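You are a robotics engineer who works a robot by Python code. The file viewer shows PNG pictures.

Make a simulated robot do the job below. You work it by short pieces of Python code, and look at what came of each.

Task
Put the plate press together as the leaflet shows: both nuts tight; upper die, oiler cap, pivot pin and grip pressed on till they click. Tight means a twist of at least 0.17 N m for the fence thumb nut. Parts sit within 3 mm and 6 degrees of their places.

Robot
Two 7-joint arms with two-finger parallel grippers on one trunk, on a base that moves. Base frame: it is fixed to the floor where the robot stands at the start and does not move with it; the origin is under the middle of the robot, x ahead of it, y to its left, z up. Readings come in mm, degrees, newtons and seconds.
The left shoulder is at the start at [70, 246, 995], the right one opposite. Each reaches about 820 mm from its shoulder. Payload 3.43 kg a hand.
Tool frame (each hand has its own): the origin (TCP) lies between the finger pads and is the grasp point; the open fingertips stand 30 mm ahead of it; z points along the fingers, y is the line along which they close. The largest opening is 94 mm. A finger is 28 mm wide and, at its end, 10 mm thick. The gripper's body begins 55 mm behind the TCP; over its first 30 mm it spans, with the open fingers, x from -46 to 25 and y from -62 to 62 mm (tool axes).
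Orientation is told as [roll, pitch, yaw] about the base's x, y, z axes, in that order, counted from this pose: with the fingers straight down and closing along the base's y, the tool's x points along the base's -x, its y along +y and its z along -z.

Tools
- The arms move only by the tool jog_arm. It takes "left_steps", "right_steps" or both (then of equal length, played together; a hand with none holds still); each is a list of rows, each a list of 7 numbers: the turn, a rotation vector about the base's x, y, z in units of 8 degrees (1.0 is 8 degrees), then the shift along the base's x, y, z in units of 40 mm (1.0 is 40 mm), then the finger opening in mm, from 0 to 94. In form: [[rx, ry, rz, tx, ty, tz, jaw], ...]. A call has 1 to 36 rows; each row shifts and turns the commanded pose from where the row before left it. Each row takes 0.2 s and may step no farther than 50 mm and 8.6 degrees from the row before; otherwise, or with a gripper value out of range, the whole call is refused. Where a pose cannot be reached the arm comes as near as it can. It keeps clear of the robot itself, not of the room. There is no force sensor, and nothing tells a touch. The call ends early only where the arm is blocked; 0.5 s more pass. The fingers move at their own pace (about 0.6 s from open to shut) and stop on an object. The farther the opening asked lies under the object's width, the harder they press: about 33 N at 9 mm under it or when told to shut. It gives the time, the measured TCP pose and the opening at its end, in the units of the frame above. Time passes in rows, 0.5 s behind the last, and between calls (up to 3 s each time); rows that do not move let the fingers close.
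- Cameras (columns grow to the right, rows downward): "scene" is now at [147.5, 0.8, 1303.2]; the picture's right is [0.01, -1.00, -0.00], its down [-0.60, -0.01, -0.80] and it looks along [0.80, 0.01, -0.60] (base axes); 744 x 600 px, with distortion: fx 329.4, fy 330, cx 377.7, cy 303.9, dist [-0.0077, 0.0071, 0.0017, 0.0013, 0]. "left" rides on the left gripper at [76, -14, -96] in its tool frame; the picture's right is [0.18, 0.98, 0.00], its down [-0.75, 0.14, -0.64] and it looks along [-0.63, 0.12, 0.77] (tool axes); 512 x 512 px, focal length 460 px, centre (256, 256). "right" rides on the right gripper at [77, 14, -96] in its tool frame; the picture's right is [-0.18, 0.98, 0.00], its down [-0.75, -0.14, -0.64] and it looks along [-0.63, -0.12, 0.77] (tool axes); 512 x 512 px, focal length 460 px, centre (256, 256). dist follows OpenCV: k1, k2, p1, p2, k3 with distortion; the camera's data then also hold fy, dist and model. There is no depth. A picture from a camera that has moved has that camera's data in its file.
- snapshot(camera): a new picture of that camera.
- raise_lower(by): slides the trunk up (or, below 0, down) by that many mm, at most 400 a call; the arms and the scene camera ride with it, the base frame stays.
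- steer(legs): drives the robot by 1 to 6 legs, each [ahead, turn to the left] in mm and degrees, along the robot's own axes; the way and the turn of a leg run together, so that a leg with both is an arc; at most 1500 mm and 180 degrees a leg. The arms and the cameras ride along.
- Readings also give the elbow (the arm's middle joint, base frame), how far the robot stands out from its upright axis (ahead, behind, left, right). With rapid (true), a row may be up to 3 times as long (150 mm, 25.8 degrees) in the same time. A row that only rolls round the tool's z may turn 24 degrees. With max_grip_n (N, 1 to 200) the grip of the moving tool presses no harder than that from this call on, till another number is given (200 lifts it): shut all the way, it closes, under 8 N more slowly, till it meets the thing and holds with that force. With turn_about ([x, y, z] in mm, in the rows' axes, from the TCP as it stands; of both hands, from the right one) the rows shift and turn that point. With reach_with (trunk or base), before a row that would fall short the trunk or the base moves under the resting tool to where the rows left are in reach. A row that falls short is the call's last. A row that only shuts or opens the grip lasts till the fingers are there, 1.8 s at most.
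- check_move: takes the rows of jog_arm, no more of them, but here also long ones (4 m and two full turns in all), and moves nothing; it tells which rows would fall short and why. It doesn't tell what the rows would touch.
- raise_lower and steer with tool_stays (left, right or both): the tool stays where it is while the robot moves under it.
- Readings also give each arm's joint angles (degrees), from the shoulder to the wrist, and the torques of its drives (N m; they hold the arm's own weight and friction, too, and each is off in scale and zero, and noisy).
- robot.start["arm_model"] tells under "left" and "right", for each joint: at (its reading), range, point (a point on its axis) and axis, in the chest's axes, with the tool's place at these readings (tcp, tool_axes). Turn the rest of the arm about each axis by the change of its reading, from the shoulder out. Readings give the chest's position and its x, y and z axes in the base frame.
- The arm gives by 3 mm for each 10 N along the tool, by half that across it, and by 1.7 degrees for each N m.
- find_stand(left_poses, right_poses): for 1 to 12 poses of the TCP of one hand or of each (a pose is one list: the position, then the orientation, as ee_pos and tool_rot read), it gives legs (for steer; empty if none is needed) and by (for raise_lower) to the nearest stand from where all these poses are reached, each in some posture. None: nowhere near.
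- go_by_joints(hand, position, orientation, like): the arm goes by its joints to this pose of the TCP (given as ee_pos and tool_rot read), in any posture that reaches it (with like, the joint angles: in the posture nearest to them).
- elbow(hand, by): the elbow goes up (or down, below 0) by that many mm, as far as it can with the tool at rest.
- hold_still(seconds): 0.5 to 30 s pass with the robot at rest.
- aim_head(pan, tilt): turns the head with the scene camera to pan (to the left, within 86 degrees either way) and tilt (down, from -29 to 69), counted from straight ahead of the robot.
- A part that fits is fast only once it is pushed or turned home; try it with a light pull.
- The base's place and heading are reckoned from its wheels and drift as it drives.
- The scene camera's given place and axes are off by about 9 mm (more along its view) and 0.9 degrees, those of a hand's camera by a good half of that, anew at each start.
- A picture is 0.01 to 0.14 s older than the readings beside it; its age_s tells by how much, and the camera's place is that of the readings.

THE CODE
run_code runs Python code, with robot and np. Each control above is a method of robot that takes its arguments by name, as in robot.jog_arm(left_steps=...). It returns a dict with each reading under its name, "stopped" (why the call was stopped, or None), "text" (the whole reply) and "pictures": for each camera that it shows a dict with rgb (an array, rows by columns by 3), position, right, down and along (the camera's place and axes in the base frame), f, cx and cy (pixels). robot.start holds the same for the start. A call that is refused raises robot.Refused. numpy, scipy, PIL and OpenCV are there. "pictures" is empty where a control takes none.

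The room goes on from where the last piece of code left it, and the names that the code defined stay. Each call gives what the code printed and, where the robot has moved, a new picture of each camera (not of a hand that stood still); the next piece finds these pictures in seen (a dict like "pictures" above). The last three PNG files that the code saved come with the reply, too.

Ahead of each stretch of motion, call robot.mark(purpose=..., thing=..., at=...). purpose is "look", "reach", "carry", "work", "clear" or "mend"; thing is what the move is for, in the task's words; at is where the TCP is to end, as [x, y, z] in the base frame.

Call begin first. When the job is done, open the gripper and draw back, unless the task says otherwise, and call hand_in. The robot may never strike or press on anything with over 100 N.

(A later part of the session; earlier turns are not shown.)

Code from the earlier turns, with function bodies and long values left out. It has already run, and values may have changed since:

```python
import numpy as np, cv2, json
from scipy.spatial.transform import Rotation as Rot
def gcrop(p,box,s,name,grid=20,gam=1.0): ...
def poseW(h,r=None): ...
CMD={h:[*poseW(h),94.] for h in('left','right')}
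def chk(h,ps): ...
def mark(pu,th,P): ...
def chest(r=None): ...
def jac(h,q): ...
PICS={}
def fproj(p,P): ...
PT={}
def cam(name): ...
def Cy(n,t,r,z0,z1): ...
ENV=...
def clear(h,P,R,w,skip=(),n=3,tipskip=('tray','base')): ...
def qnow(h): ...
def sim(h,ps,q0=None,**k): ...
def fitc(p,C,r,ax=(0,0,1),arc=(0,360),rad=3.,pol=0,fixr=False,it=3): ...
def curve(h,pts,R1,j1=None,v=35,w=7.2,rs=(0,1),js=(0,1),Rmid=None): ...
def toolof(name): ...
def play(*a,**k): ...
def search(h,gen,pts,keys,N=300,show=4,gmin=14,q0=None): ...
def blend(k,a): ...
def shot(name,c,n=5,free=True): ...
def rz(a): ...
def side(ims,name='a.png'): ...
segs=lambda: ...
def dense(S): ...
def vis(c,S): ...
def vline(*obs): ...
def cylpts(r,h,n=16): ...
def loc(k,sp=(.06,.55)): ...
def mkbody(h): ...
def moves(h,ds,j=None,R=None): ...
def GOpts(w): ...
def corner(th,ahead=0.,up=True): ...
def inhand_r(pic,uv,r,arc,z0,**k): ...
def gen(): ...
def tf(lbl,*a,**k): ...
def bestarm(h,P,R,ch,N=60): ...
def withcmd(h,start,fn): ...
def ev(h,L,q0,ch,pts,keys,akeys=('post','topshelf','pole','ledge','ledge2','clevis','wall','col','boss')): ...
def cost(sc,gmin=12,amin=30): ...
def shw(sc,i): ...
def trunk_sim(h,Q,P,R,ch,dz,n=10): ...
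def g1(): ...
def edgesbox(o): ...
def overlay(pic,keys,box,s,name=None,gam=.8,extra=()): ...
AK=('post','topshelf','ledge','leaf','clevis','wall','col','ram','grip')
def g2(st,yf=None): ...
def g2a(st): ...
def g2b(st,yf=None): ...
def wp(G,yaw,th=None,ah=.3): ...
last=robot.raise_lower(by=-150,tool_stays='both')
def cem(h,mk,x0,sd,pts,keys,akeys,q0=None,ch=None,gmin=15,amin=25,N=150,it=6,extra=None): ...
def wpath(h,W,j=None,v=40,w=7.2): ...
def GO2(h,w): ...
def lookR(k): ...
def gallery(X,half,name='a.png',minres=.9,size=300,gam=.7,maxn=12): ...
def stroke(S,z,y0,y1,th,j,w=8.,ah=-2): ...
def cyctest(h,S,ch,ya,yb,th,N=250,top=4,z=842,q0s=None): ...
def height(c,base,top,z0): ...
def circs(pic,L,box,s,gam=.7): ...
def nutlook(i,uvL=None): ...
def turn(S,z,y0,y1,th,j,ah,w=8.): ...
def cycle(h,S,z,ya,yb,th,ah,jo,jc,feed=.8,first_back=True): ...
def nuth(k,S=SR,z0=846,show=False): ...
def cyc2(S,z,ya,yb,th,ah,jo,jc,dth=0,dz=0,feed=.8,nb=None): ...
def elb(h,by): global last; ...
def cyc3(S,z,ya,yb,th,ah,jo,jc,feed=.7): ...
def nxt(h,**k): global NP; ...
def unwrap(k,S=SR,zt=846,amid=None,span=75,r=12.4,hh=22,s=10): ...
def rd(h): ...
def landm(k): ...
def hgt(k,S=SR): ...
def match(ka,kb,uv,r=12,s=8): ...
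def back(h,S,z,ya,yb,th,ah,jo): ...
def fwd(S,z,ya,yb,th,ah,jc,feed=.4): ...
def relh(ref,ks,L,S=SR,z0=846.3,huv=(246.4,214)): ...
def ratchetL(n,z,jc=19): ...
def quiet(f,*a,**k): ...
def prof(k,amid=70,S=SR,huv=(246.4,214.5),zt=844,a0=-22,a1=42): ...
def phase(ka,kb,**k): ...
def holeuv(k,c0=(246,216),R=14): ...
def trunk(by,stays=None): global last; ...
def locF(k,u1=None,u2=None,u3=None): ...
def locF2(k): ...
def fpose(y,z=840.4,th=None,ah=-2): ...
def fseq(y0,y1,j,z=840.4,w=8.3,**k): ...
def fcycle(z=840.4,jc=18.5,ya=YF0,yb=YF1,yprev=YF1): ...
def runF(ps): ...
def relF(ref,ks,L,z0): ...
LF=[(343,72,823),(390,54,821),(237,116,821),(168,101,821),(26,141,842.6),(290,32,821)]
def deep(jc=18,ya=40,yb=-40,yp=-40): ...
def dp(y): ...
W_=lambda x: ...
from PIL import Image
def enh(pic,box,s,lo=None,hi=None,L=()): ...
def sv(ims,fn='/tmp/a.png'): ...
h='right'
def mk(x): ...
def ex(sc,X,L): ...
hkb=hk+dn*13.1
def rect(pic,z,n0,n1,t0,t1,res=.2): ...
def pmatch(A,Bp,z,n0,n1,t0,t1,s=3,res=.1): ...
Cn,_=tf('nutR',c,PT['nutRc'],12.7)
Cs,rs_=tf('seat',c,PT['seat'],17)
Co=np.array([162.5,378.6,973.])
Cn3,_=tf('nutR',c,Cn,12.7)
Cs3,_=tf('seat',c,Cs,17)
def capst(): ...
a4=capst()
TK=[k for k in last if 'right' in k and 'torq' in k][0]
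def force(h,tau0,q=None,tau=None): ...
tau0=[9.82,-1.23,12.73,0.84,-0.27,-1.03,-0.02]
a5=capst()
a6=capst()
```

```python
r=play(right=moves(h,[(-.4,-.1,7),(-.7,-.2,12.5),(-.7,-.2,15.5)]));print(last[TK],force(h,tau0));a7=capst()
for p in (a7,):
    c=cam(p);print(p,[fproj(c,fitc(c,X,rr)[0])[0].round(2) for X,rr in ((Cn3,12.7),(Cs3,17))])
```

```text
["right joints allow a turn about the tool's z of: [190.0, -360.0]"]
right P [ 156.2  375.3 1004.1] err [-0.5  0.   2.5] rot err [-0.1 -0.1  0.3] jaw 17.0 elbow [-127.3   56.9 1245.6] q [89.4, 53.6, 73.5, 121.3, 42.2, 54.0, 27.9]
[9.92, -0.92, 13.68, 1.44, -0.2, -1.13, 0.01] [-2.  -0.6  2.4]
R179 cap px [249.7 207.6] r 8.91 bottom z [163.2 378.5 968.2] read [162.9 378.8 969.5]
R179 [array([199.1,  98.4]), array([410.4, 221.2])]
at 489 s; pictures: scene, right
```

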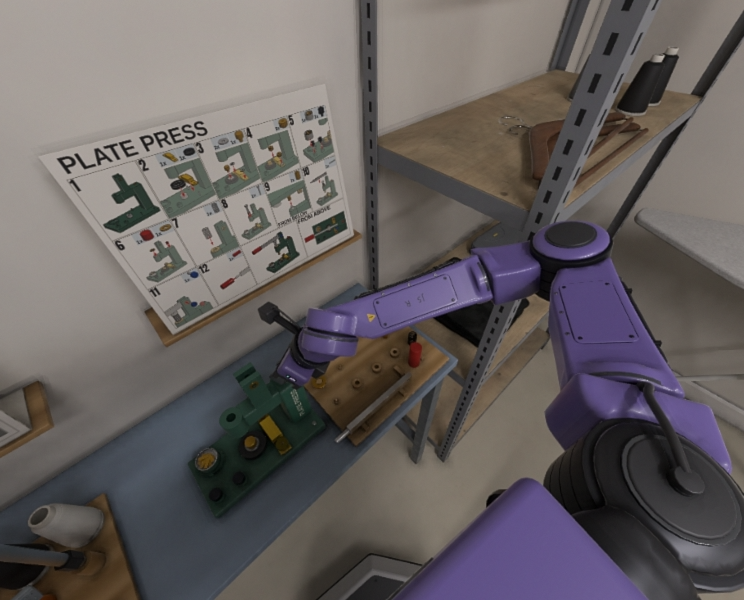

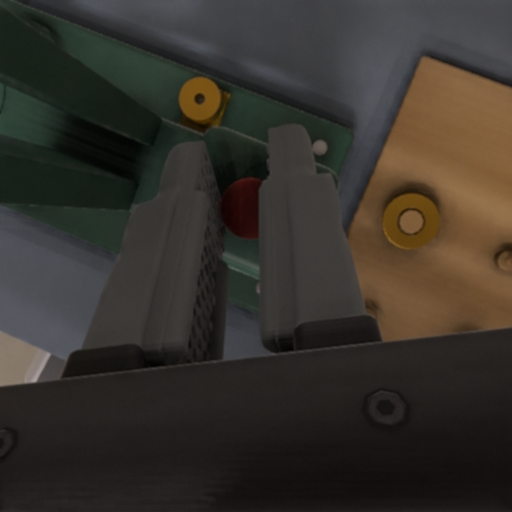

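```python
c_,M_=chest();t_,Rt_,J=jac(h,qnow(h));Jw=M_@J[:3];print(np.round(Jw,3))
print('dtau',np.array([3.38,-1.31,1.63,0.85,0.7,0.4,0.09])-tau0)
print(list(PICS.keys())[:30])
ims=[]
for z in (959,963):
    ims.append(np.hstack([rect(p,z,130,200,345,440,.25) for p in ('R5','R172','R173','L104')]))
im=np.vstack(ims);im=(255*(im/255.)**.6).astype(np.uint8);Image.fromarray(im).save('/tmp/a.png')
for p in ('R5','R172','R173','L104'):print(p,cam(p)['position'])
```

```text
[[ 0.2  0.1  0.2 -0.3 -0.1 -0.1 -0. ]
 [-0.  -0.4  0.1  0.3  0.1 -0.1 -0. ]
 [ 0.4 -0.   0.4  0.  -0.1 -0.1 -0. ]]
dtau [ -6.4  -0.1 -11.1   0.    1.    1.4   0.1]
['S5', 'R5', 'L5', 'S6', 'R6', 'R7', 'S7', 'S8', 'L9', 'R10', 'fR6', 'fR10', 'fL5', 'R11', 'R12', 'R14', 'S15', 'L15', 'R15', 'R16', 'L16', 'R17', 'L17', 'R18', 'L18', 'R19', 'L19', 'S20', 'R21', 'L21']
R5 [  16.7  385.5 1215.2]
R172 [ 149.   353.7 1126.4]
R173 [ 164.8  362.1 1123.7]
L104 [ 139.3  653.4 1180.4]
at 489 s; pictures: a.png
```

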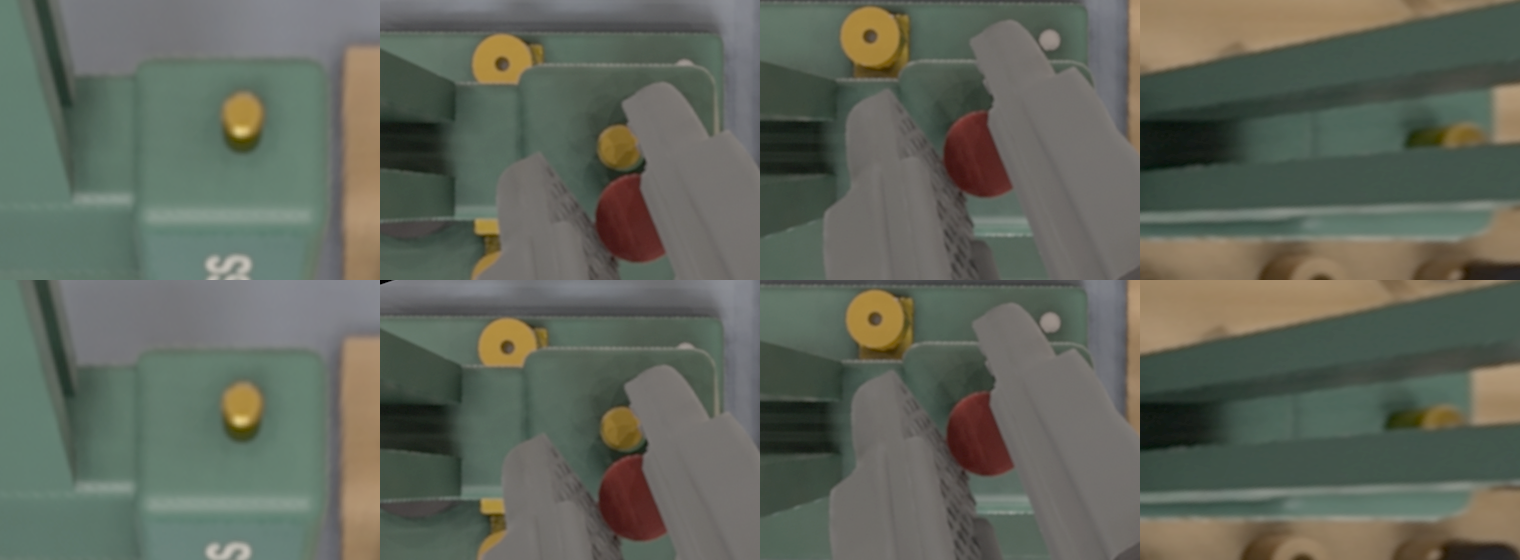

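```python
mark('mend','oiler cap',CMD[h][0]+[0,0,-4])
r=play(right=moves(h,[(0,0,3),(0,0,6.5)]));a8=capst();print(last[TK])
c=cam(a8);Pt,Rt=toolof(a8)
Cn3,_=tf('nutR',c,Cn,12.7);Cs3,_=tf('seat',c,Cs,17);sh=(Cn3-Cn+Cs3-Cs)/2+[.25,.15,0];print('off',Pt+Rt@hkb-Co-sh)
```

```text
["right joints allow a turn about the tool's z of: [190.0, -360.0]"]
right P [ 156.5  376.8 1011.2] err [-0.2  1.5  3.1] rot err [-0.1 -0.2  0.3] jaw 17.0 elbow [-126.    51.1 1246.5] q [90.2, 53.7, 73.8, 121.6, 43.2, 54.5, 27.4]
R180 cap px [250.1 207.7] r 8.92 bottom z [163.1 379.6 975.1] read [163.3 380.3 976.6]
[10.05, 0.11, 12.88, 0.54, -0.18, -0.65, -0.1]
nutR [208.7 448.  842.6] 12.6 0.01 [204.4 103.4]
seat [188.1 303.3 824.4] 17.09 0.12 [410.5 223.5]
off [0.2 1.1 2.1]
at 490 s; pictures: scene, right
```

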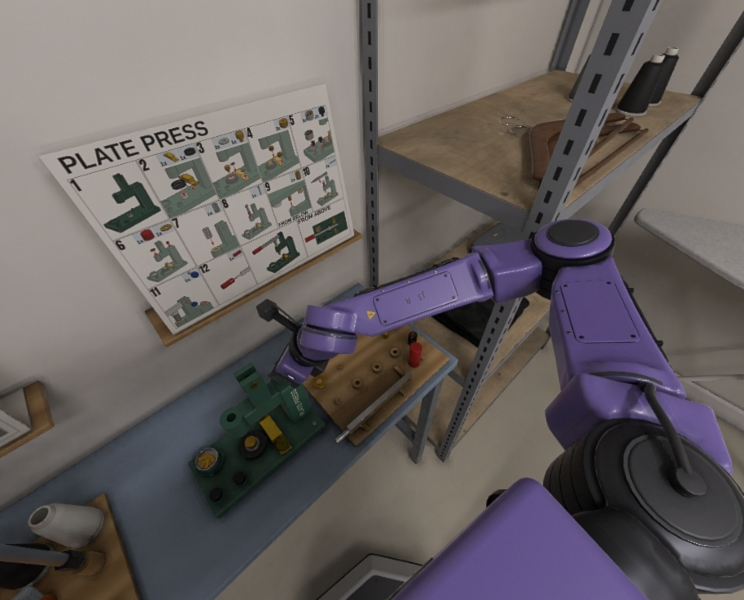

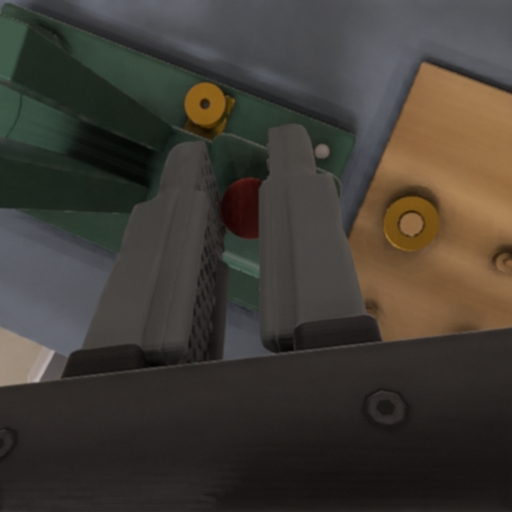

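```python
Pc,Rc,_=CMD[h];piv=Pc+Rc@hkb
def prs(dz,lat,ang):
    Rn=Rot.from_rotvec(np.radians([0,ang,0])).as_matrix()@Rc
    return (piv+[lat,-.5,dz]-Rn@hkb,Rn,6.)
r=play(right=[prs(-2,0,0),prs(-4.5,0,0),prs(-8,0,0),prs(-11,0,0)]);print(last[TK],force(h,tau0))
if poseW(h)[0][2]<1002:
    r=play(right=[prs(-16,.3,.4),prs(-21,.6,.8),prs(-26,.9,1.1)]);print(last[TK],force(h,tau0));a9=capst()
```

```text
["right joints allow a turn about the tool's z of: [190.0, -360.0]"]
right P [ 156.4  376.7 1008.1] err [-0.3  1.9 11. ] rot err [-0.1 -0.8  0.4] jaw 17.0 elbow [-124.6   55.2 1243.7] q [89.5, 53.6, 73.6, 121.2, 41.9, 53.6, 28.1]
[4.1, -0.23, 2.78, 0.76, 0.67, 0.8, 0.08] [ -5.6  -4.3 -14.7]
at 491 s; pictures: scene, right
```

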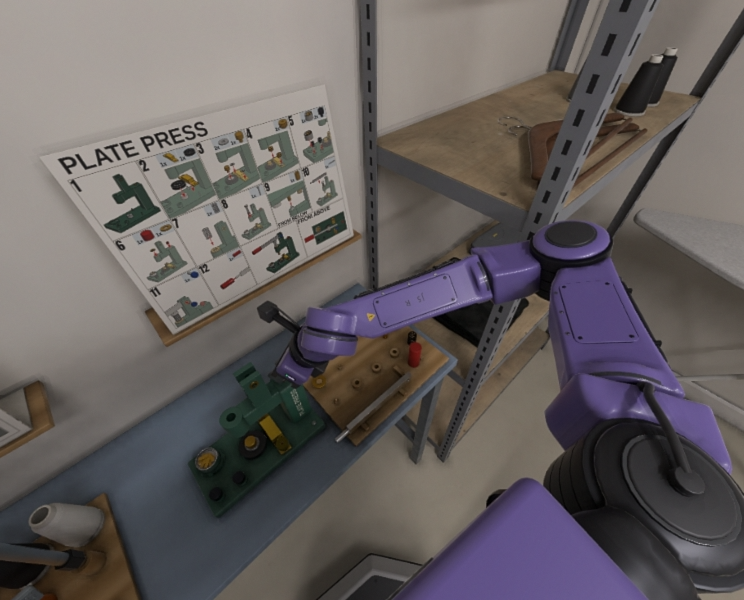

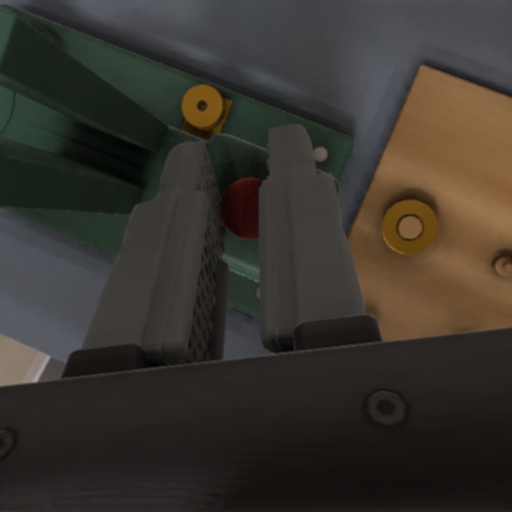

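```python
def prs(dz,lat,ang,dt=-.5):
    Rn=Rot.from_rotvec(np.radians([0,ang,0])).as_matrix()@Rc
    return (piv+[lat,dt,dz]-Rn@hkb,Rn,6.)
r=play(right=[prs(-5,0,0,-.5),prs(-1.2,0,0,-1.2),prs(-2.2,0,0,-1.3)]);print(last[TK],force(h,tau0))
a8=capst();c=cam(a8);Pt,Rt=toolof(a8)
Cn3,_=tf('nutR',c,Cn,12.7);Cs3,_=tf('seat',c,Cs,17);sh=(Cn3-Cn+Cs3-Cs)/2+[.25,.15,0];print('off',Pt+Rt@hkb-Co-sh)
```

```text
["right joints allow a turn about the tool's z of: [190.0, -360.0]"]
right P [ 157.1  375.8 1008.1] err [0.4 1.7 2.2] rot err [-0.  -0.1  0.3] jaw 17.0 elbow [-128.2   54.8 1248.4] q [90.1, 53.8, 73.5, 121.3, 43.2, 54.0, 27.4]
[9.4, 0.25, 12.53, 0.47, -0.32, -0.74, -0.02] [-1.9 -3.3  0.7]
R181 cap px [249.8 207.6] r 8.92 bottom z [164.3 378.  972.7] read [163.9 379.3 973.5]
nutR [209.2 448.8 842.6] 12.62 0.02 [199.8 102.3]
seat [188.7 304.1 824.4] 17.1 0.13 [407.7 223.2]
off [ 0.8 -1.2 -0.3]
at 492 s; pictures: scene
```

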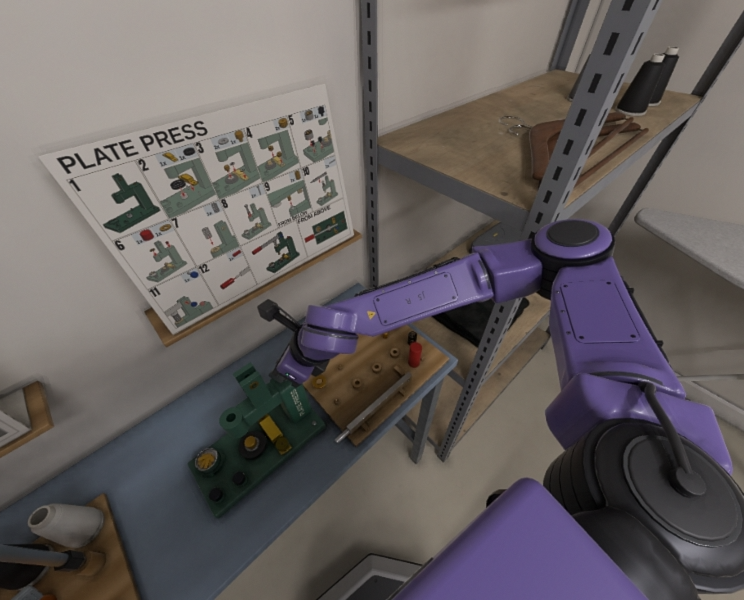

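```python
def capoff(p):
    c=cam(p);Pt,Rt=toolof(p);A=fitc(c,Cn,12.7)[0];Bb=fitc(c,Cs,17)[0];sh=(A-Cn+Bb-Cs)/2+[.25,.15,0]
    return (Pt+Rt@hkb-Co-sh).round(2)
for p in ('R174','R175','R176','R177','R178','R179','R180','R181'):
    print(p,capoff(p),pmatch('R175',p,962,180,186,385,403,2.5),(toolof(p)[0]+toolof(p)[1]@hkb).round(2))
```

```text
R174 [-0.2  0.3  1.6] (array([0. , 0.9]), 0.96) [163.1 379.4 974.6]
R175 [ 0.1 -0.5 -5.7] (array([0., 0.]), 1.0) [163.4 378.7 967.4]
R176 [ 0.1 -0.6 -9.4] (array([ 0.1, -0.6]), 0.98) [163.6 378.6 963.6]
R177 [-0.3 -1.3 -8.5] (array([-0.6, -0.6]), 0.96) [162.4 378.  964.5]
R178 [-0.5 -1.  -8.3] (array([-0.7, -1. ]), 0.97) [162.2 377.6 964.7]
R179 [-0.4 -0.5 -4.8] (array([ 0.2, -0.1]), 0.98) [163.2 378.5 968.2]
R180 [0.2 1.1 2.1] (array([-0.5,  0.6]), 0.92) [163.1 379.6 975.1]
R181 [ 0.8 -1.2 -0.3] (array([0.1, 0. ]), 0.97) [164.3 378.  972.7]
at 492 s; pictures: none, as the robot has not moved
```

```python
r=play(right=[prs(-1.8,-.8,0,-.8),prs(-3.2,-.7,0,-.8),prs(-5,-.5,0,-.7)]);print(last[TK],force(h,tau0))
a8=capst();print(capoff(a8))
```

```text
["right joints allow a turn about the tool's z of: [190.0, -360.0]"]
right P [ 155.7  375.3 1003.7] err [-0.5  0.7  0.6] rot err [-0.1 -0.   0.3] jaw 17.0 elbow [-127.5   57.6 1247.5] q [89.8, 53.9, 73.3, 121.4, 42.6, 53.8, 27.8]
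[9.16, -0.47, 12.68, 0.67, -0.35, -0.65, 0.03] [-1.1 -1.6 -0.1]
R182 cap px [249.6 207.6] r 8.91 bottom z [162.9 377.8 969.2] read [162.5 378.8 969.1]
[-0.4 -1.1 -3.8]
at 493 s; pictures: scene, right
```

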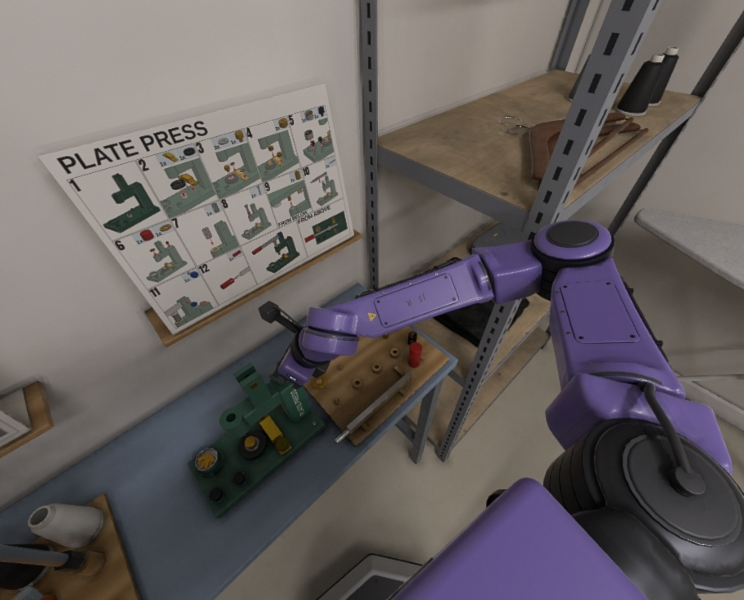

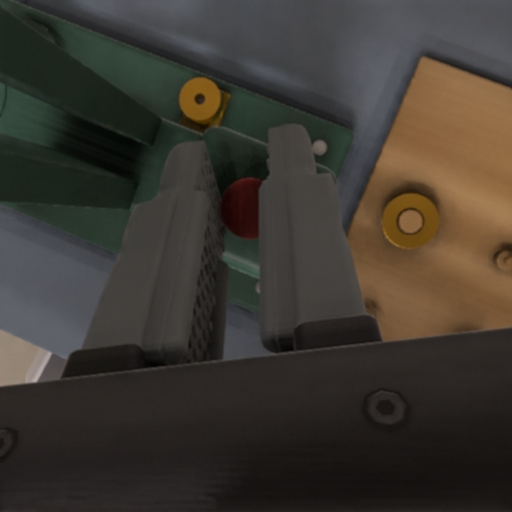

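```python
mark('work','oiler cap',piv-Rc@hkb+[0,0,-11])
r=play(right=[prs(-9,-.2,0,-.3),prs(-13,0,.1,-.2),prs(-18,.4,.5,0),prs(-23,.8,.9,.2),prs(-27,1.1,1.2,.3)]);print(last[TK],force(h,tau0));a9=capst();print(capoff(a9))
```

```text
["right joints allow a turn about the tool's z of: [190.0, -360.0]"]
right P [156.  375.1 997.8] err [-2.6 -0.5 16.5] rot err [-0.1 -1.2  0.1] jaw 17.1 elbow [-126.2   56.2 1242.6] q [88.8, 52.9, 72.9, 119.9, 42.3, 52.7, 28.2]
[0.27, -1.93, -4.9, 0.27, 1.48, 1.81, 0.13] [ -4.2  -1.9 -29. ]
R183 cap px [249.3 208.7] r 9.06 bottom z [163.4 377.9 963.2] read [162.7 378.6 963.2]
[-0.2 -0.7 -9.8]
at 495 s; pictures: scene, right
```

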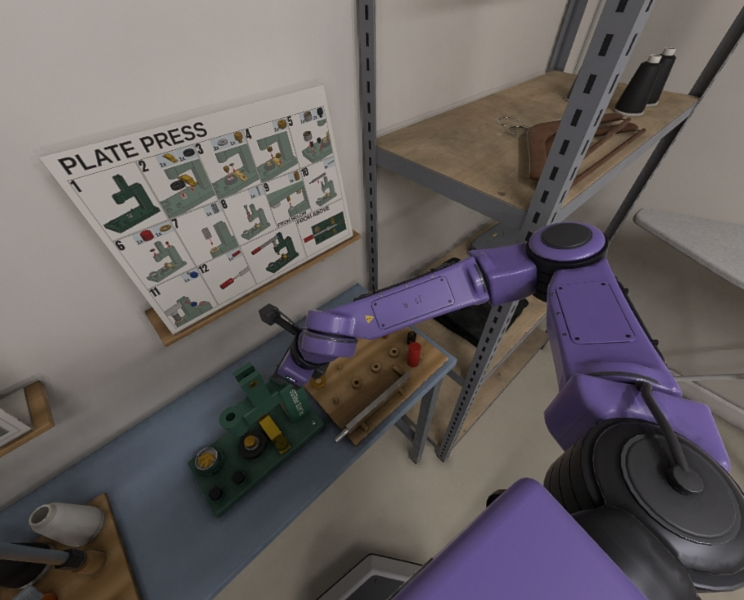

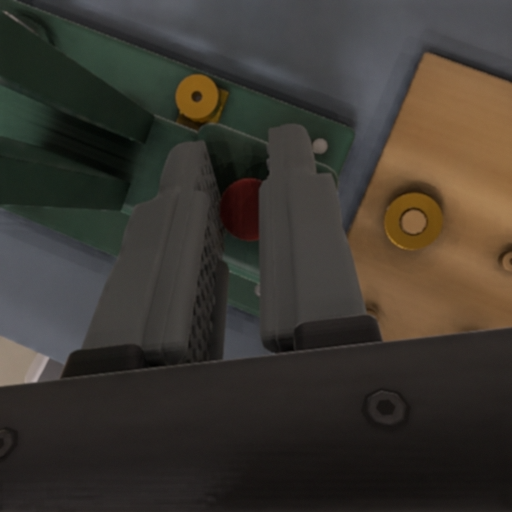

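```python
def edgeprof(p,u0,u1,v0,v1):
    im=cam(p)['rgb'].astype(float);g=(im[...,0]-im[...,1])[v0:v1,u0:u1].mean(1);return g
for p in ('R171','R176','R178','R179','R182','R183'):
    g=edgeprof(p,244,252,170,248);top=g[12:20].mean();bg=g[:4].mean();bg2=g[-4:].mean();bot=g[-22:-14].mean()
    i=np.argmax(g>(top+bg)/2);v1=170+i-1+((top+bg)/2-g[i-1])/(g[i]-g[i-1]);gg=g[::-1];i=np.argmax(gg>(bot+bg2)/2);v2=247-(i-1+((bot+bg2)/2-gg[i-1])/(gg[i]-gg[i-1]))
    print(p,round(v1,2),round(v2,2),round(v2-v1,2))
sv([enh(p,[205,165,285,250],6,0,110) for p in ('R178','R182','R183')])
```

```text
R171 177.57 239.24 61.67
R176 176.73 239.18 62.45
R178 176.74 239.19 62.45
R179 176.81 238.92 62.11
R182 176.76 238.93 62.17
R183 177.27 240.55 63.28
at 495 s; pictures: a.png
```

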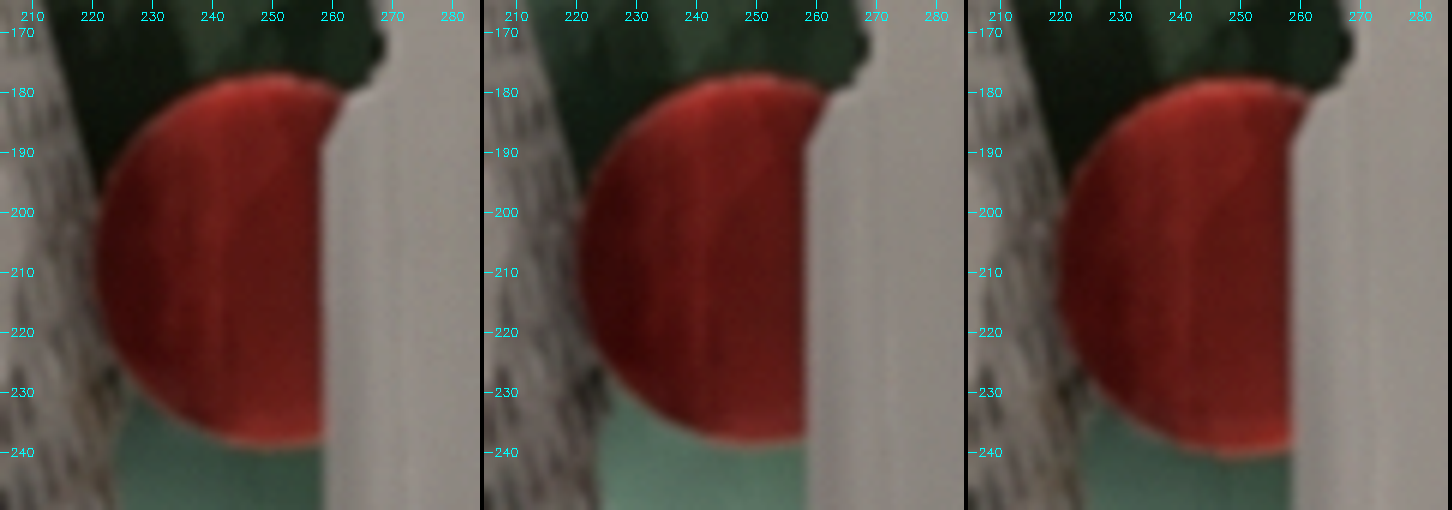

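```python
r=play(right=[prs(-20,.6,.7,.1),prs(-14,.1,.2,-.1),prs(-11,0,0,-.2),prs(-9.6,0,0,-.2)]);print(last[TK],force(h,tau0));a9=capst();print(capoff(a9))
def pix(p):
    c=cam(p);return [fproj(c,fitc(c,X,rr)[0])[0].round(2) for X,rr in ((Cn,12.7),(Cs,17))]
for p in ('R175','R176','R178','R179','R182','R183',a9):
    x=pix(p);print(p,x,np.linalg.norm(x[0]-x[1]).round(2))
```

```text
["right joints allow a turn about the tool's z of: [190.0, -360.0]"]
right P [156.2 375.1 997.9] err [-0.5 -0.  -0.6] rot err [-0.   0.3  0.2] jaw 17.0 elbow [-123.    57.3 1243. ] q [89.4, 53.3, 72.7, 120.8, 42.2, 53.2, 28.4]
[12.15, -0.57, 16.79, 0.76, -0.57, -1.46, -0.03] [ 0.3 -0.8  7.3]
R184 cap px [249.3 208.7] r 9.07 bottom z [163.3 378.3 963.2] read [162.7 378.6 963.3]
[-0.1 -1.  -9.8]
R175 [array([198.6,  98.2]), array([410.6, 221.4])] 245.26
R176 [array([197.4,  97.7]), array([411.1, 222.4])] 247.41
R178 [array([195.8,  98.9]), array([409.8, 223.9])] 247.89
R179 [array([199.1,  98.4]), array([410.4, 221.2])] 244.39
R182 [array([199.2,  98.6]), array([409.5, 221.1])] 243.37
R183 [array([196.3,  96.1]), array([412.7, 221.4])] 250.03
R184 [array([196.3,  94.8]), array([412.7, 220.2])] 250.12
at 496 s; pictures: scene
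```

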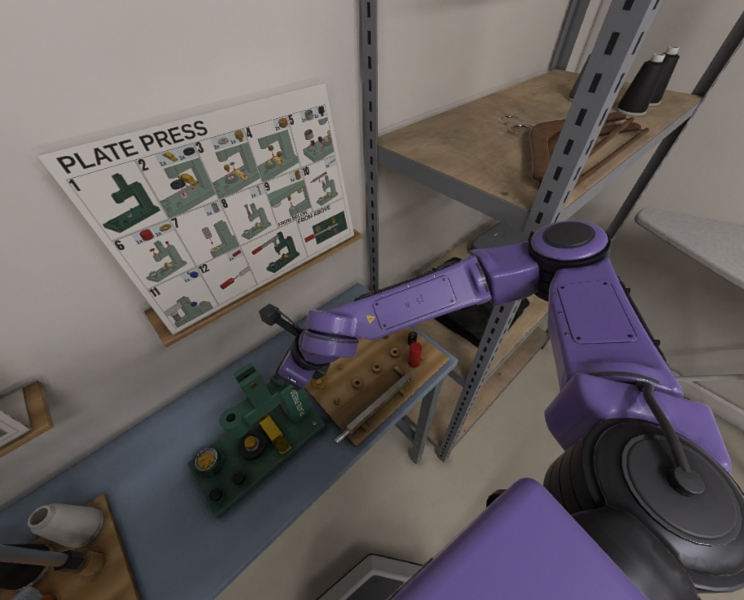

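```python
ENV['oiler']=Cy(162.8,379.5,9,962,977.5)
if 'cap' in ENV: del ENV['cap']
gallery(np.array([188.5,304.1,820.]),28,'/tmp/a.png',maxn=12)
gallery(np.array([162.8,495.6,960.]),35,'/tmp/b.png',maxn=8,minres=.6)
```

```text
at 496 s; pictures: a.png, b.png
```

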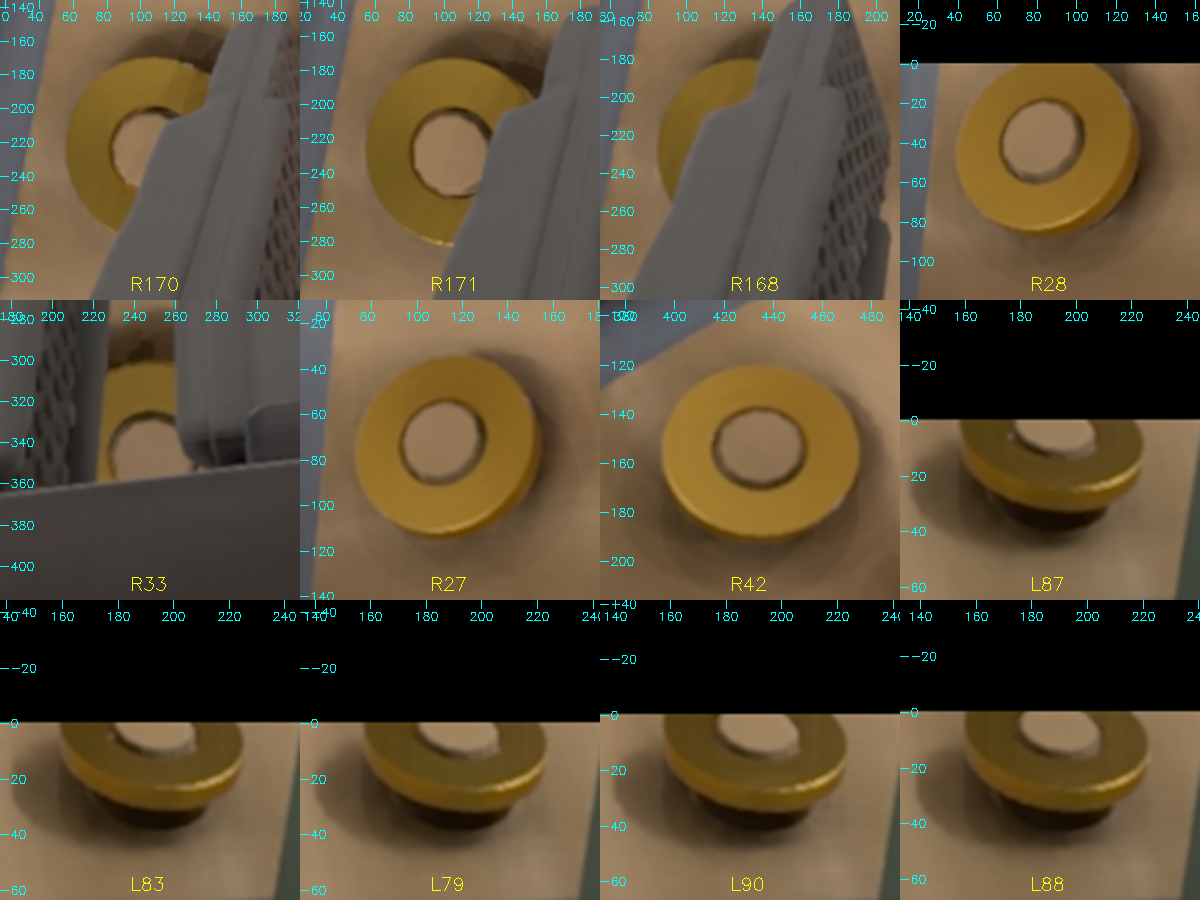

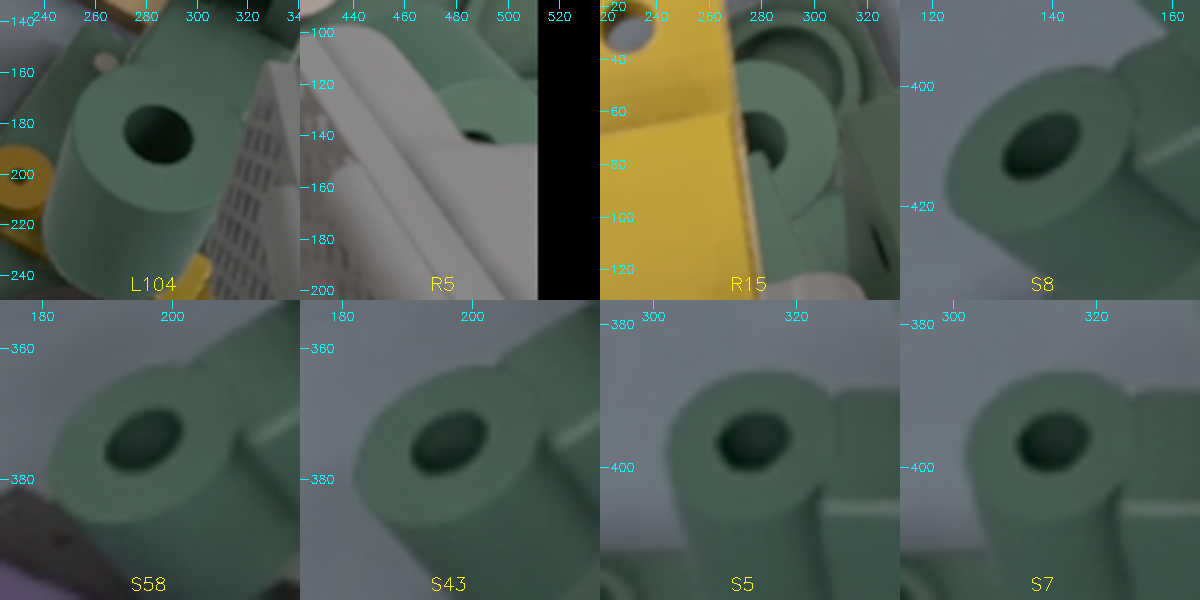

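```python
sv([enh('L87',[145,0,240,55],8,5,110),enh('L79',[145,0,240,55],8,5,110)],'/tmp/a.png')
import glob,os
print(sorted(glob.glob('*.png')+glob.glob('/tmp/*.png'),key=os.path.getmtime))
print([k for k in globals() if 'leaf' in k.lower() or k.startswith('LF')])
X=np.array([350,290,1220.])
for k in PICS:
    c=cam(k);uv=fproj(c,X)[0];d=(X-c['position'])@c['along']
    if d>0 and 0<uv[0]<c['rgb'].shape[1] and 0<uv[1]<c['rgb'].shape[0]: print(k,round(c['f']/d,2),end='; ')
```

```text
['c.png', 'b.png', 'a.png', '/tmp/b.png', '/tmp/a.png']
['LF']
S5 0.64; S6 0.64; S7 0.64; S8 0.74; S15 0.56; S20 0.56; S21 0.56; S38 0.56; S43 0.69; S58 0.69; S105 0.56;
at 496 s; pictures: a.png
```

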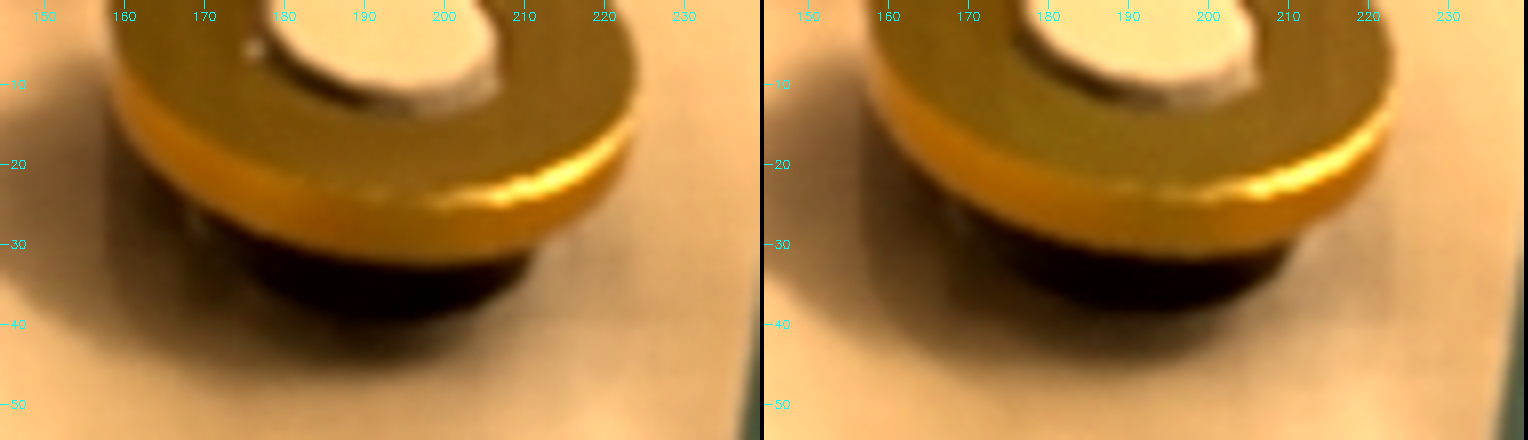

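```python
print(type(LF),getattr(LF,'shape',None) if not isinstance(LF,(dict,list,tuple)) else (list(LF)[:5] if isinstance(LF,dict) else len(LF)))
big=[(k,v.shape) for k,v in globals().items() if isinstance(v,np.ndarray) and v.ndim==3 and v.shape[0]>300]
print(big)
```

```text
<class 'list'> 6
[('im', (560, 1520, 3)), ('A_', (1440, 750, 3)), ('B_', (1440, 750, 3)), ('im2', (720, 720, 3)), ('im1', (720, 720, 3))]
at 496 s; pictures: none, as the robot has not moved
```

```python
print([type(x) if not isinstance(x,np.ndarray) else x.shape for x in LF])
c=cam('S8');im=c['rgb']
Image.fromarray(im.astype(np.uint8)).save('/tmp/a.png')
```

```text
[<class 'tuple'>, <class 'tuple'>, <class 'tuple'>, <class 'tuple'>, <class 'tuple'>, <class 'tuple'>]
at 496 s; pictures: a.png
```

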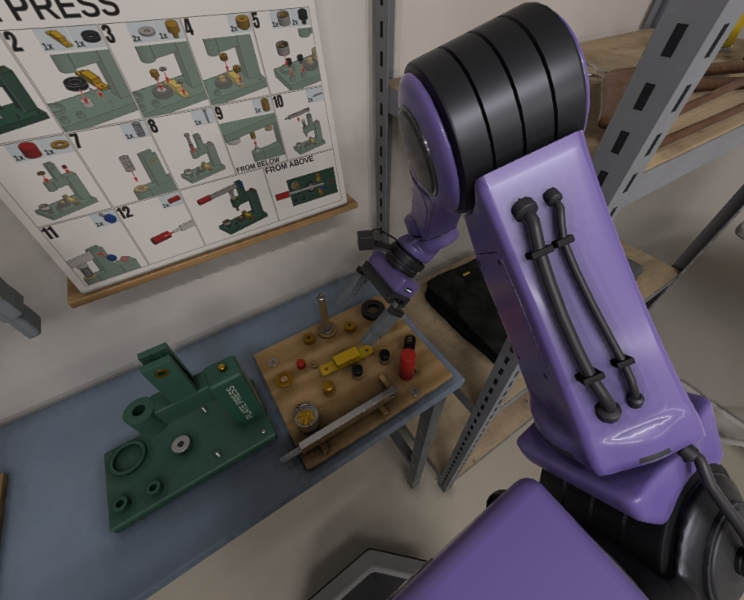

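```python
c=cam('S8')
Image.fromarray(gcrop(c,(0,85,350,300),4.4,None,0,.8)).save('/tmp/a.png')
```

```text
at 496 s; pictures: a.png
```

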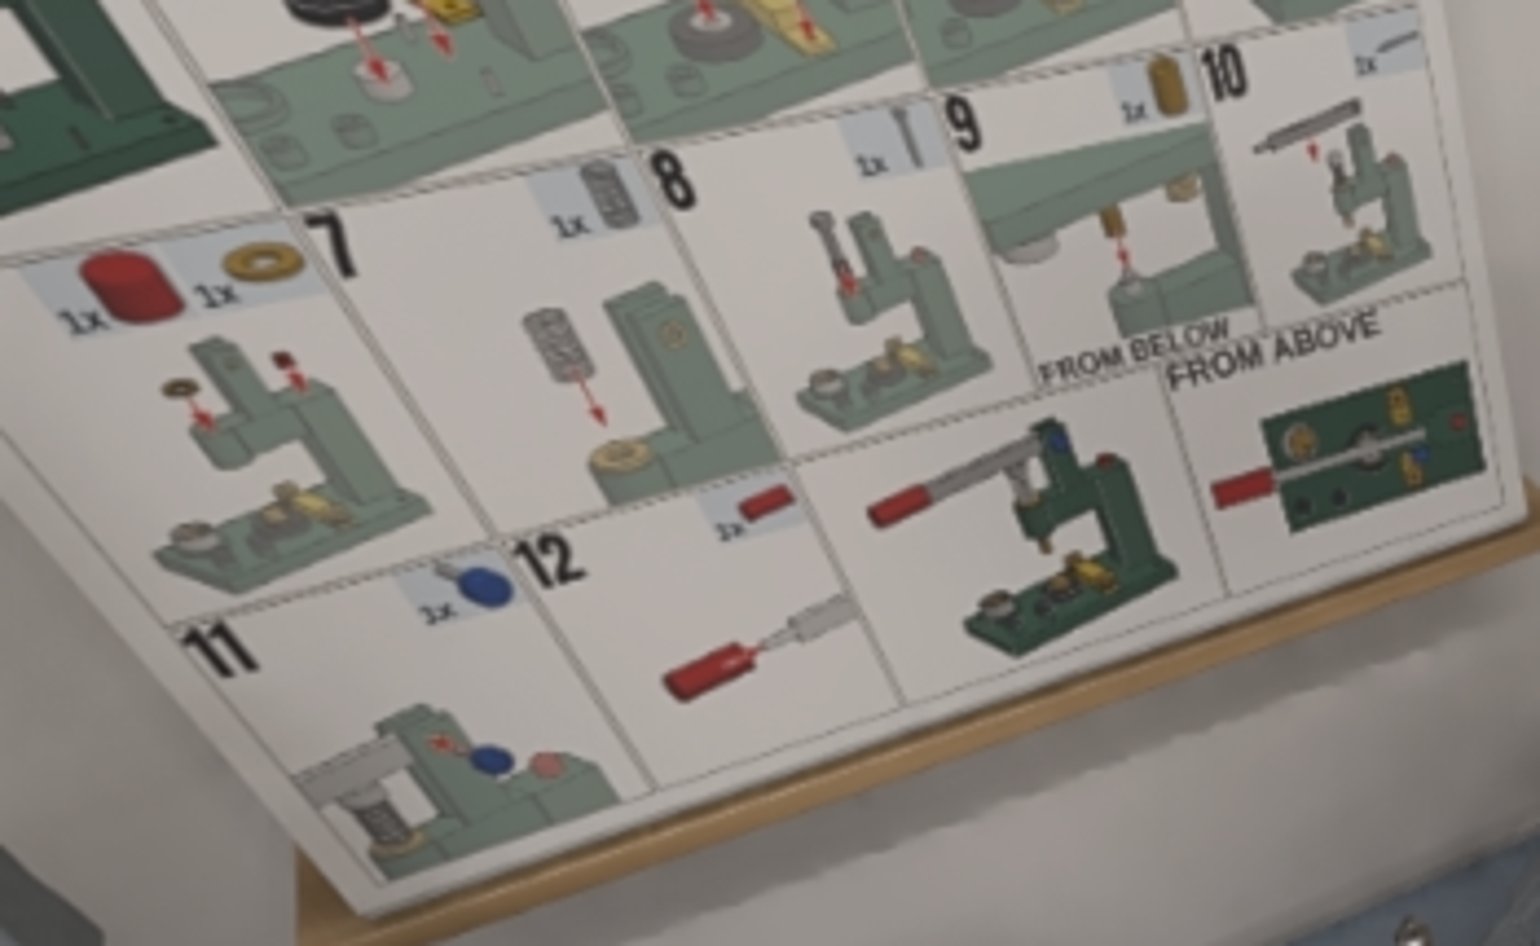

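```python
ENV['boss']=Cy(162.8,495.6,20,916,964)
for t in (36,44):
    for y in (0,15,30,45):
        P,R=wp((188.5,304.1,820.7),y,t,.5);print('pick',y,t,clear(h,P,R,44,('seat',),3))
    for y in (0,-15,-30,-45):
        P,R=wp((162.8,495.6,965),y,t,.5);b_=bestarm(h,P,R,chest());print('place',y,t,clear(h,P,R,42,('boss','arm'),2),b_[:2],b_[2].round())
```

```text
pick 0 36 [(6.9, 'col'), (22.1, 'bench*'), (23.9, 'wpeg*')]
pick 15 36 [(13.3, 'col'), (21.5, 'wpeg*'), (22.1, 'bench*')]
pick 30 36 [(15.8, 'col*'), (22.1, 'bench*'), (24.5, 'wpeg*')]
pick 45 36 [(15.9, 'col*'), (22.1, 'bench*'), (31.2, 'wpeg*')]
place 0 36 [(2.6, 'clevis*'), (54.7, 'col*')] (93, 31) [  99.   17.   64.  112. -107.  -79.  -57.]
place -15 36 [(0.6, 'clevis*'), (55.8, 'col*')] (100, 36) [  91.   14.   72.  107. -100.  -98.  -42.]
place -30 36 [(0.7, 'clevis*'), (53.7, 'col*')] (92, 20) [ 31.  -1. 125. 101. -67. 143.  14.]
place -45 36 [(1.3, 'clevis*'), (54.3, 'col*')] (109, 23) [ 98.   0.  66.  93.  34. 108.  98.]
pick 0 44 [(6.9, 'col'), (22.1, 'bench*'), (23.9, 'wpeg*')]
pick 15 44 [(16.3, 'col*'), (20.4, 'wpeg*'), (22.1, 'bench*')]
pick 30 44 [(17.1, 'col*'), (22.1, 'bench*'), (22.6, 'wpeg*')]
pick 45 44 [(17.6, 'col*'), (22.1, 'bench*'), (27.6, 'wpeg*')]
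place 0 44 [(2.6, 'clevis*'), (54.3, 'col*')] (101, 28) [ 41.  20. 112. 116. -29. 110.  29.]
place -15 44 [(1.7, 'clevis*'), (57.1, 'col*')] (111, 26) [108.   3.  55. 110.  28.  87. 101.]
place -30 44 [(1.9, 'clevis*'), (56.0, 'col*')] (91, 29) [ 68.  10.  88. 102. -23. 135.  58.]
place -45 44 [(3.0, 'clevis*'), (56.9, 'col*')] (113, 18) [ 99.  -4.  63.  93.  28. 114.  99.]
at 496 s; pictures: none, as the robot has not moved
```

```python
P0,R0,_=CMD[h]
Pg,Rg=wp((188.5,304.1,820.7),18,40,.5)
rel=[(P0+[0,0,-1.5],R0,26.)]
def mk(x):
    return withcmd(h,rel[-1],lambda:curve(h,[P0+[-4,-3,18],(x[0],x[1],x[2]),Pg+[x[3],x[4],70],Pg+[0,-1,10]],Rg,46,rs=(.3,.9),js=(.3,.8)))
keys=['col','arm','clevis','lever','ram']
ps=cem(h,mk,[158,305,1000,-8,-12],[8,8,8,4,4],GO2(h,44),keys,AK,gmin=14,amin=30,N=60,it=4)
ps=mk([160,310,1008,-8,-12])
q1=sim(h,ps+[(Pg,Rg,44)],skip=('seat',))
sim(h,ps[2:],skip=('seat',))
print(len(ps));chk(h,rel+ps+[(Pg,Rg,44)]);print([p[0].round().tolist() for p in ps])
```

```text
8.0 [145.5, 303.3, 999.3, -11.5, -3.5] {'err': 0, 'mg': 20, 'step': 8, 'arm': 59, 'grip': 14, 'n': 8, 'body': 0, 'q': [69, 53, 73, 105, 18, 38, 51]}
 arm [(58, 'post', 0), (59, 'topshelf', 0), (76, 'col', 8)] grip [(6.4, 'oiler*', 0), (15.7, 'col*', 8), (21.0, 'wpeg*', 8), (22.1, 'bench*', 8)] arms 339 jmargin 21 end q [67, 53, 74, 103, 16, 37, 52]
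 arm [(65, 'post', 1), (67, 'topshelf', 1), (80, 'col', 5)] grip [(15.8, 'col*', 5), (26.6, 'wpeg*', 5), (32.1, 'bench*', 5), (33.4, 'oiler*', 0)] arms 368 jmargin 24 end q [69, 54, 74, 105, 18, 38, 51]
8
every row is in reach
[[154.0, 359.0, 1016.0], [157.0, 325.0, 1012.0], [163.0, 301.0, 994.0], [168.0, 293.0, 961.0], [172.0, 290.0, 928.0], [176.0, 292.0, 894.0], [179.0, 297.0, 873.0], [180.0, 300.0, 862.0]]
at 496 s; pictures: scene
```

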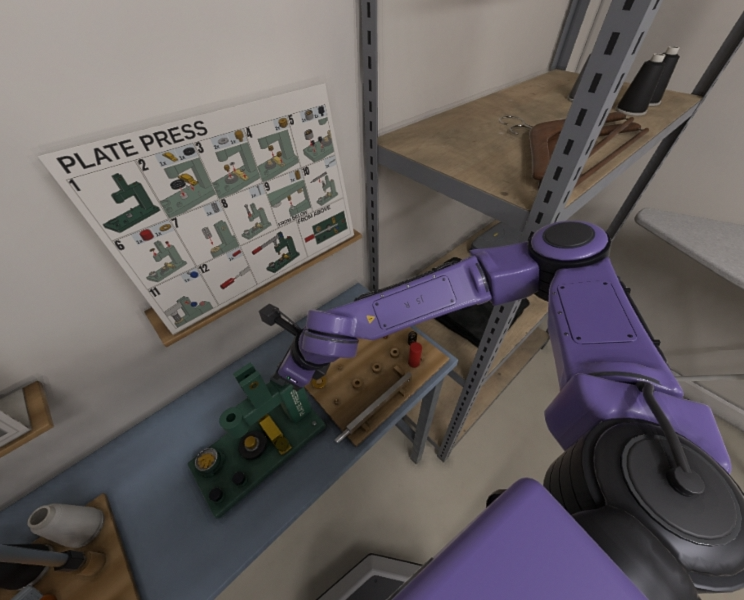

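```python
lift=[(P0+[-1,-.5,8],R0,27.),(P0+[-2,-1,18],R0,28.)]
ps=lift+withcmd(h,lift[-1],lambda:curve(h,[(156,345,1020),(161,306,1004),Pg+[-8,-12,70],Pg+[0,-1,10]],Rg,46,rs=(.3,.9),js=(.3,.8)))
sim(h,ps[1:],skip=('seat',));chk(h,rel+ps)
mark('clear','oiler cap',lift[-1][0]);r=play(right=rel)
mark('reach','seat washer',Pg);r=play(right=ps)
a=nxt('right');c=cam(a);C,r_=tf('seat',c,PT['seat'],17)
Pt,Rt=toolof(a);G=Pt+Rt@corner(40,.5);print(a,'corner',G,'need',C-G)
```

```text
arm [(56, 'post', 0), (58, 'topshelf', 0), (80, 'col', 8)] grip [(8.1, 'oiler*', 0), (9.9, 'clevis*', 0), (15.8, 'col*', 8), (21.5, 'arm*', 0)] arms 324 jmargin 22 end q [68, 54, 74, 105, 18, 38, 50]
every row is in reach
["right joints allow a turn about the tool's z of: [190.0, -360.0]"]
right P [ 157.2  375.8 1000.9] err [0.5 0.7 3.9] rot err [ 0.2 -0.   0.2] jaw 25.9 elbow [-125.2   55.4 1242.6] q [89.4, 53.4, 72.9, 120.8, 42.3, 52.9, 28.6]
["right joints allow a turn about the tool's z of: [170.0, -310.0]"]
right P [181.8 302.4 863.9] err [1.5 1.9 1.8] rot err [0.  0.1 0.3] jaw 45.9 elbow [-140.7   57.2 1176.6] q [69.3, 53.6, 73.3, 104.9, 18.7, 38.0, 49.9]
seat [188.9 303.1 824.4] 16.88 0.1 [258.  216.4]
R185 corner [189.3 303.5 831.6] need [-0.4 -0.4 -7.2]
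at 499 s; pictures: scene, right
```

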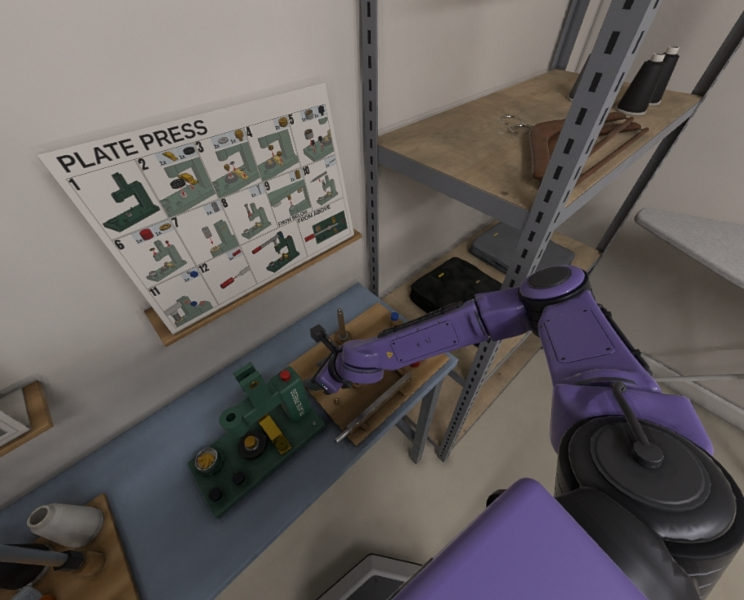

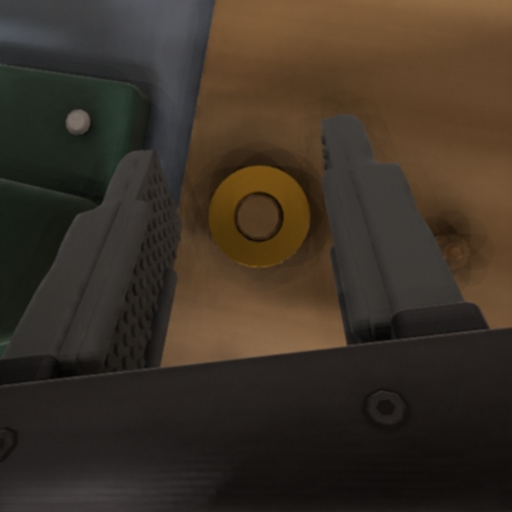

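```python
for p in ('R185','R171','R170','R172','R27','R28','R42','L87','L79'):
    c=cam(p)
    try:
        C1,r1,e=fitc(c,PT['seat'],17.);d=PT['seat']-c['position'];print(p,C1.round(2),round(r1,2),round(e,2),'dist',np.linalg.norm(d).round(),'dir',(d[:2]/-d[2]).round(2))
    except Exception as ex: print(p,ex)
sv([enh('L87',[145,0,240,55],8,5,110,L=[((188.5,304.1,824.4),17),((188.5,304.1,819.4),17),((188.5,304.1,811.8),12)]),enh('R28',[20,0,130,110],6,L=[((188.5,304.1,824.4),17),((188.5,304.1,819.4),17)])])
```

```text
R185 [188.9 303.1 824.4] 16.88 0.1 dist 153.0 dir [0.1 0.1]
R171 [188.8 304.  824.4] 16.65 0.01 dist 149.0 dir [-0.1  0.5]
R170 [188.9 303.6 824.4] 16.67 0.0 dist 148.0 dir [-0.1  0.5]
R172 [187.9 303.5 824.4] 17.13 0.13 dist 309.0 dir [ 0.1 -0.2]
R27 [187.8 303.5 824.4] 16.91 0.2 dist 211.0 dir [0.6 0.5]
R28 [187.7 303.4 824.4] 16.89 0.18 dist 193.0 dir [0.7 0.6]
R42 [188.1 302.8 824.4] 16.99 0.09 dist 225.0 dir [0.5 0.3]
L87 [189.  303.8 824.4] 16.8 0.0 dist 269.0 dir [-0.5 -1.6]
L79 [188.4 303.8 824.4] 16.8 0.0 dist 269.0 dir [-0.5 -1.6]
at 499 s; pictures: a.png
```

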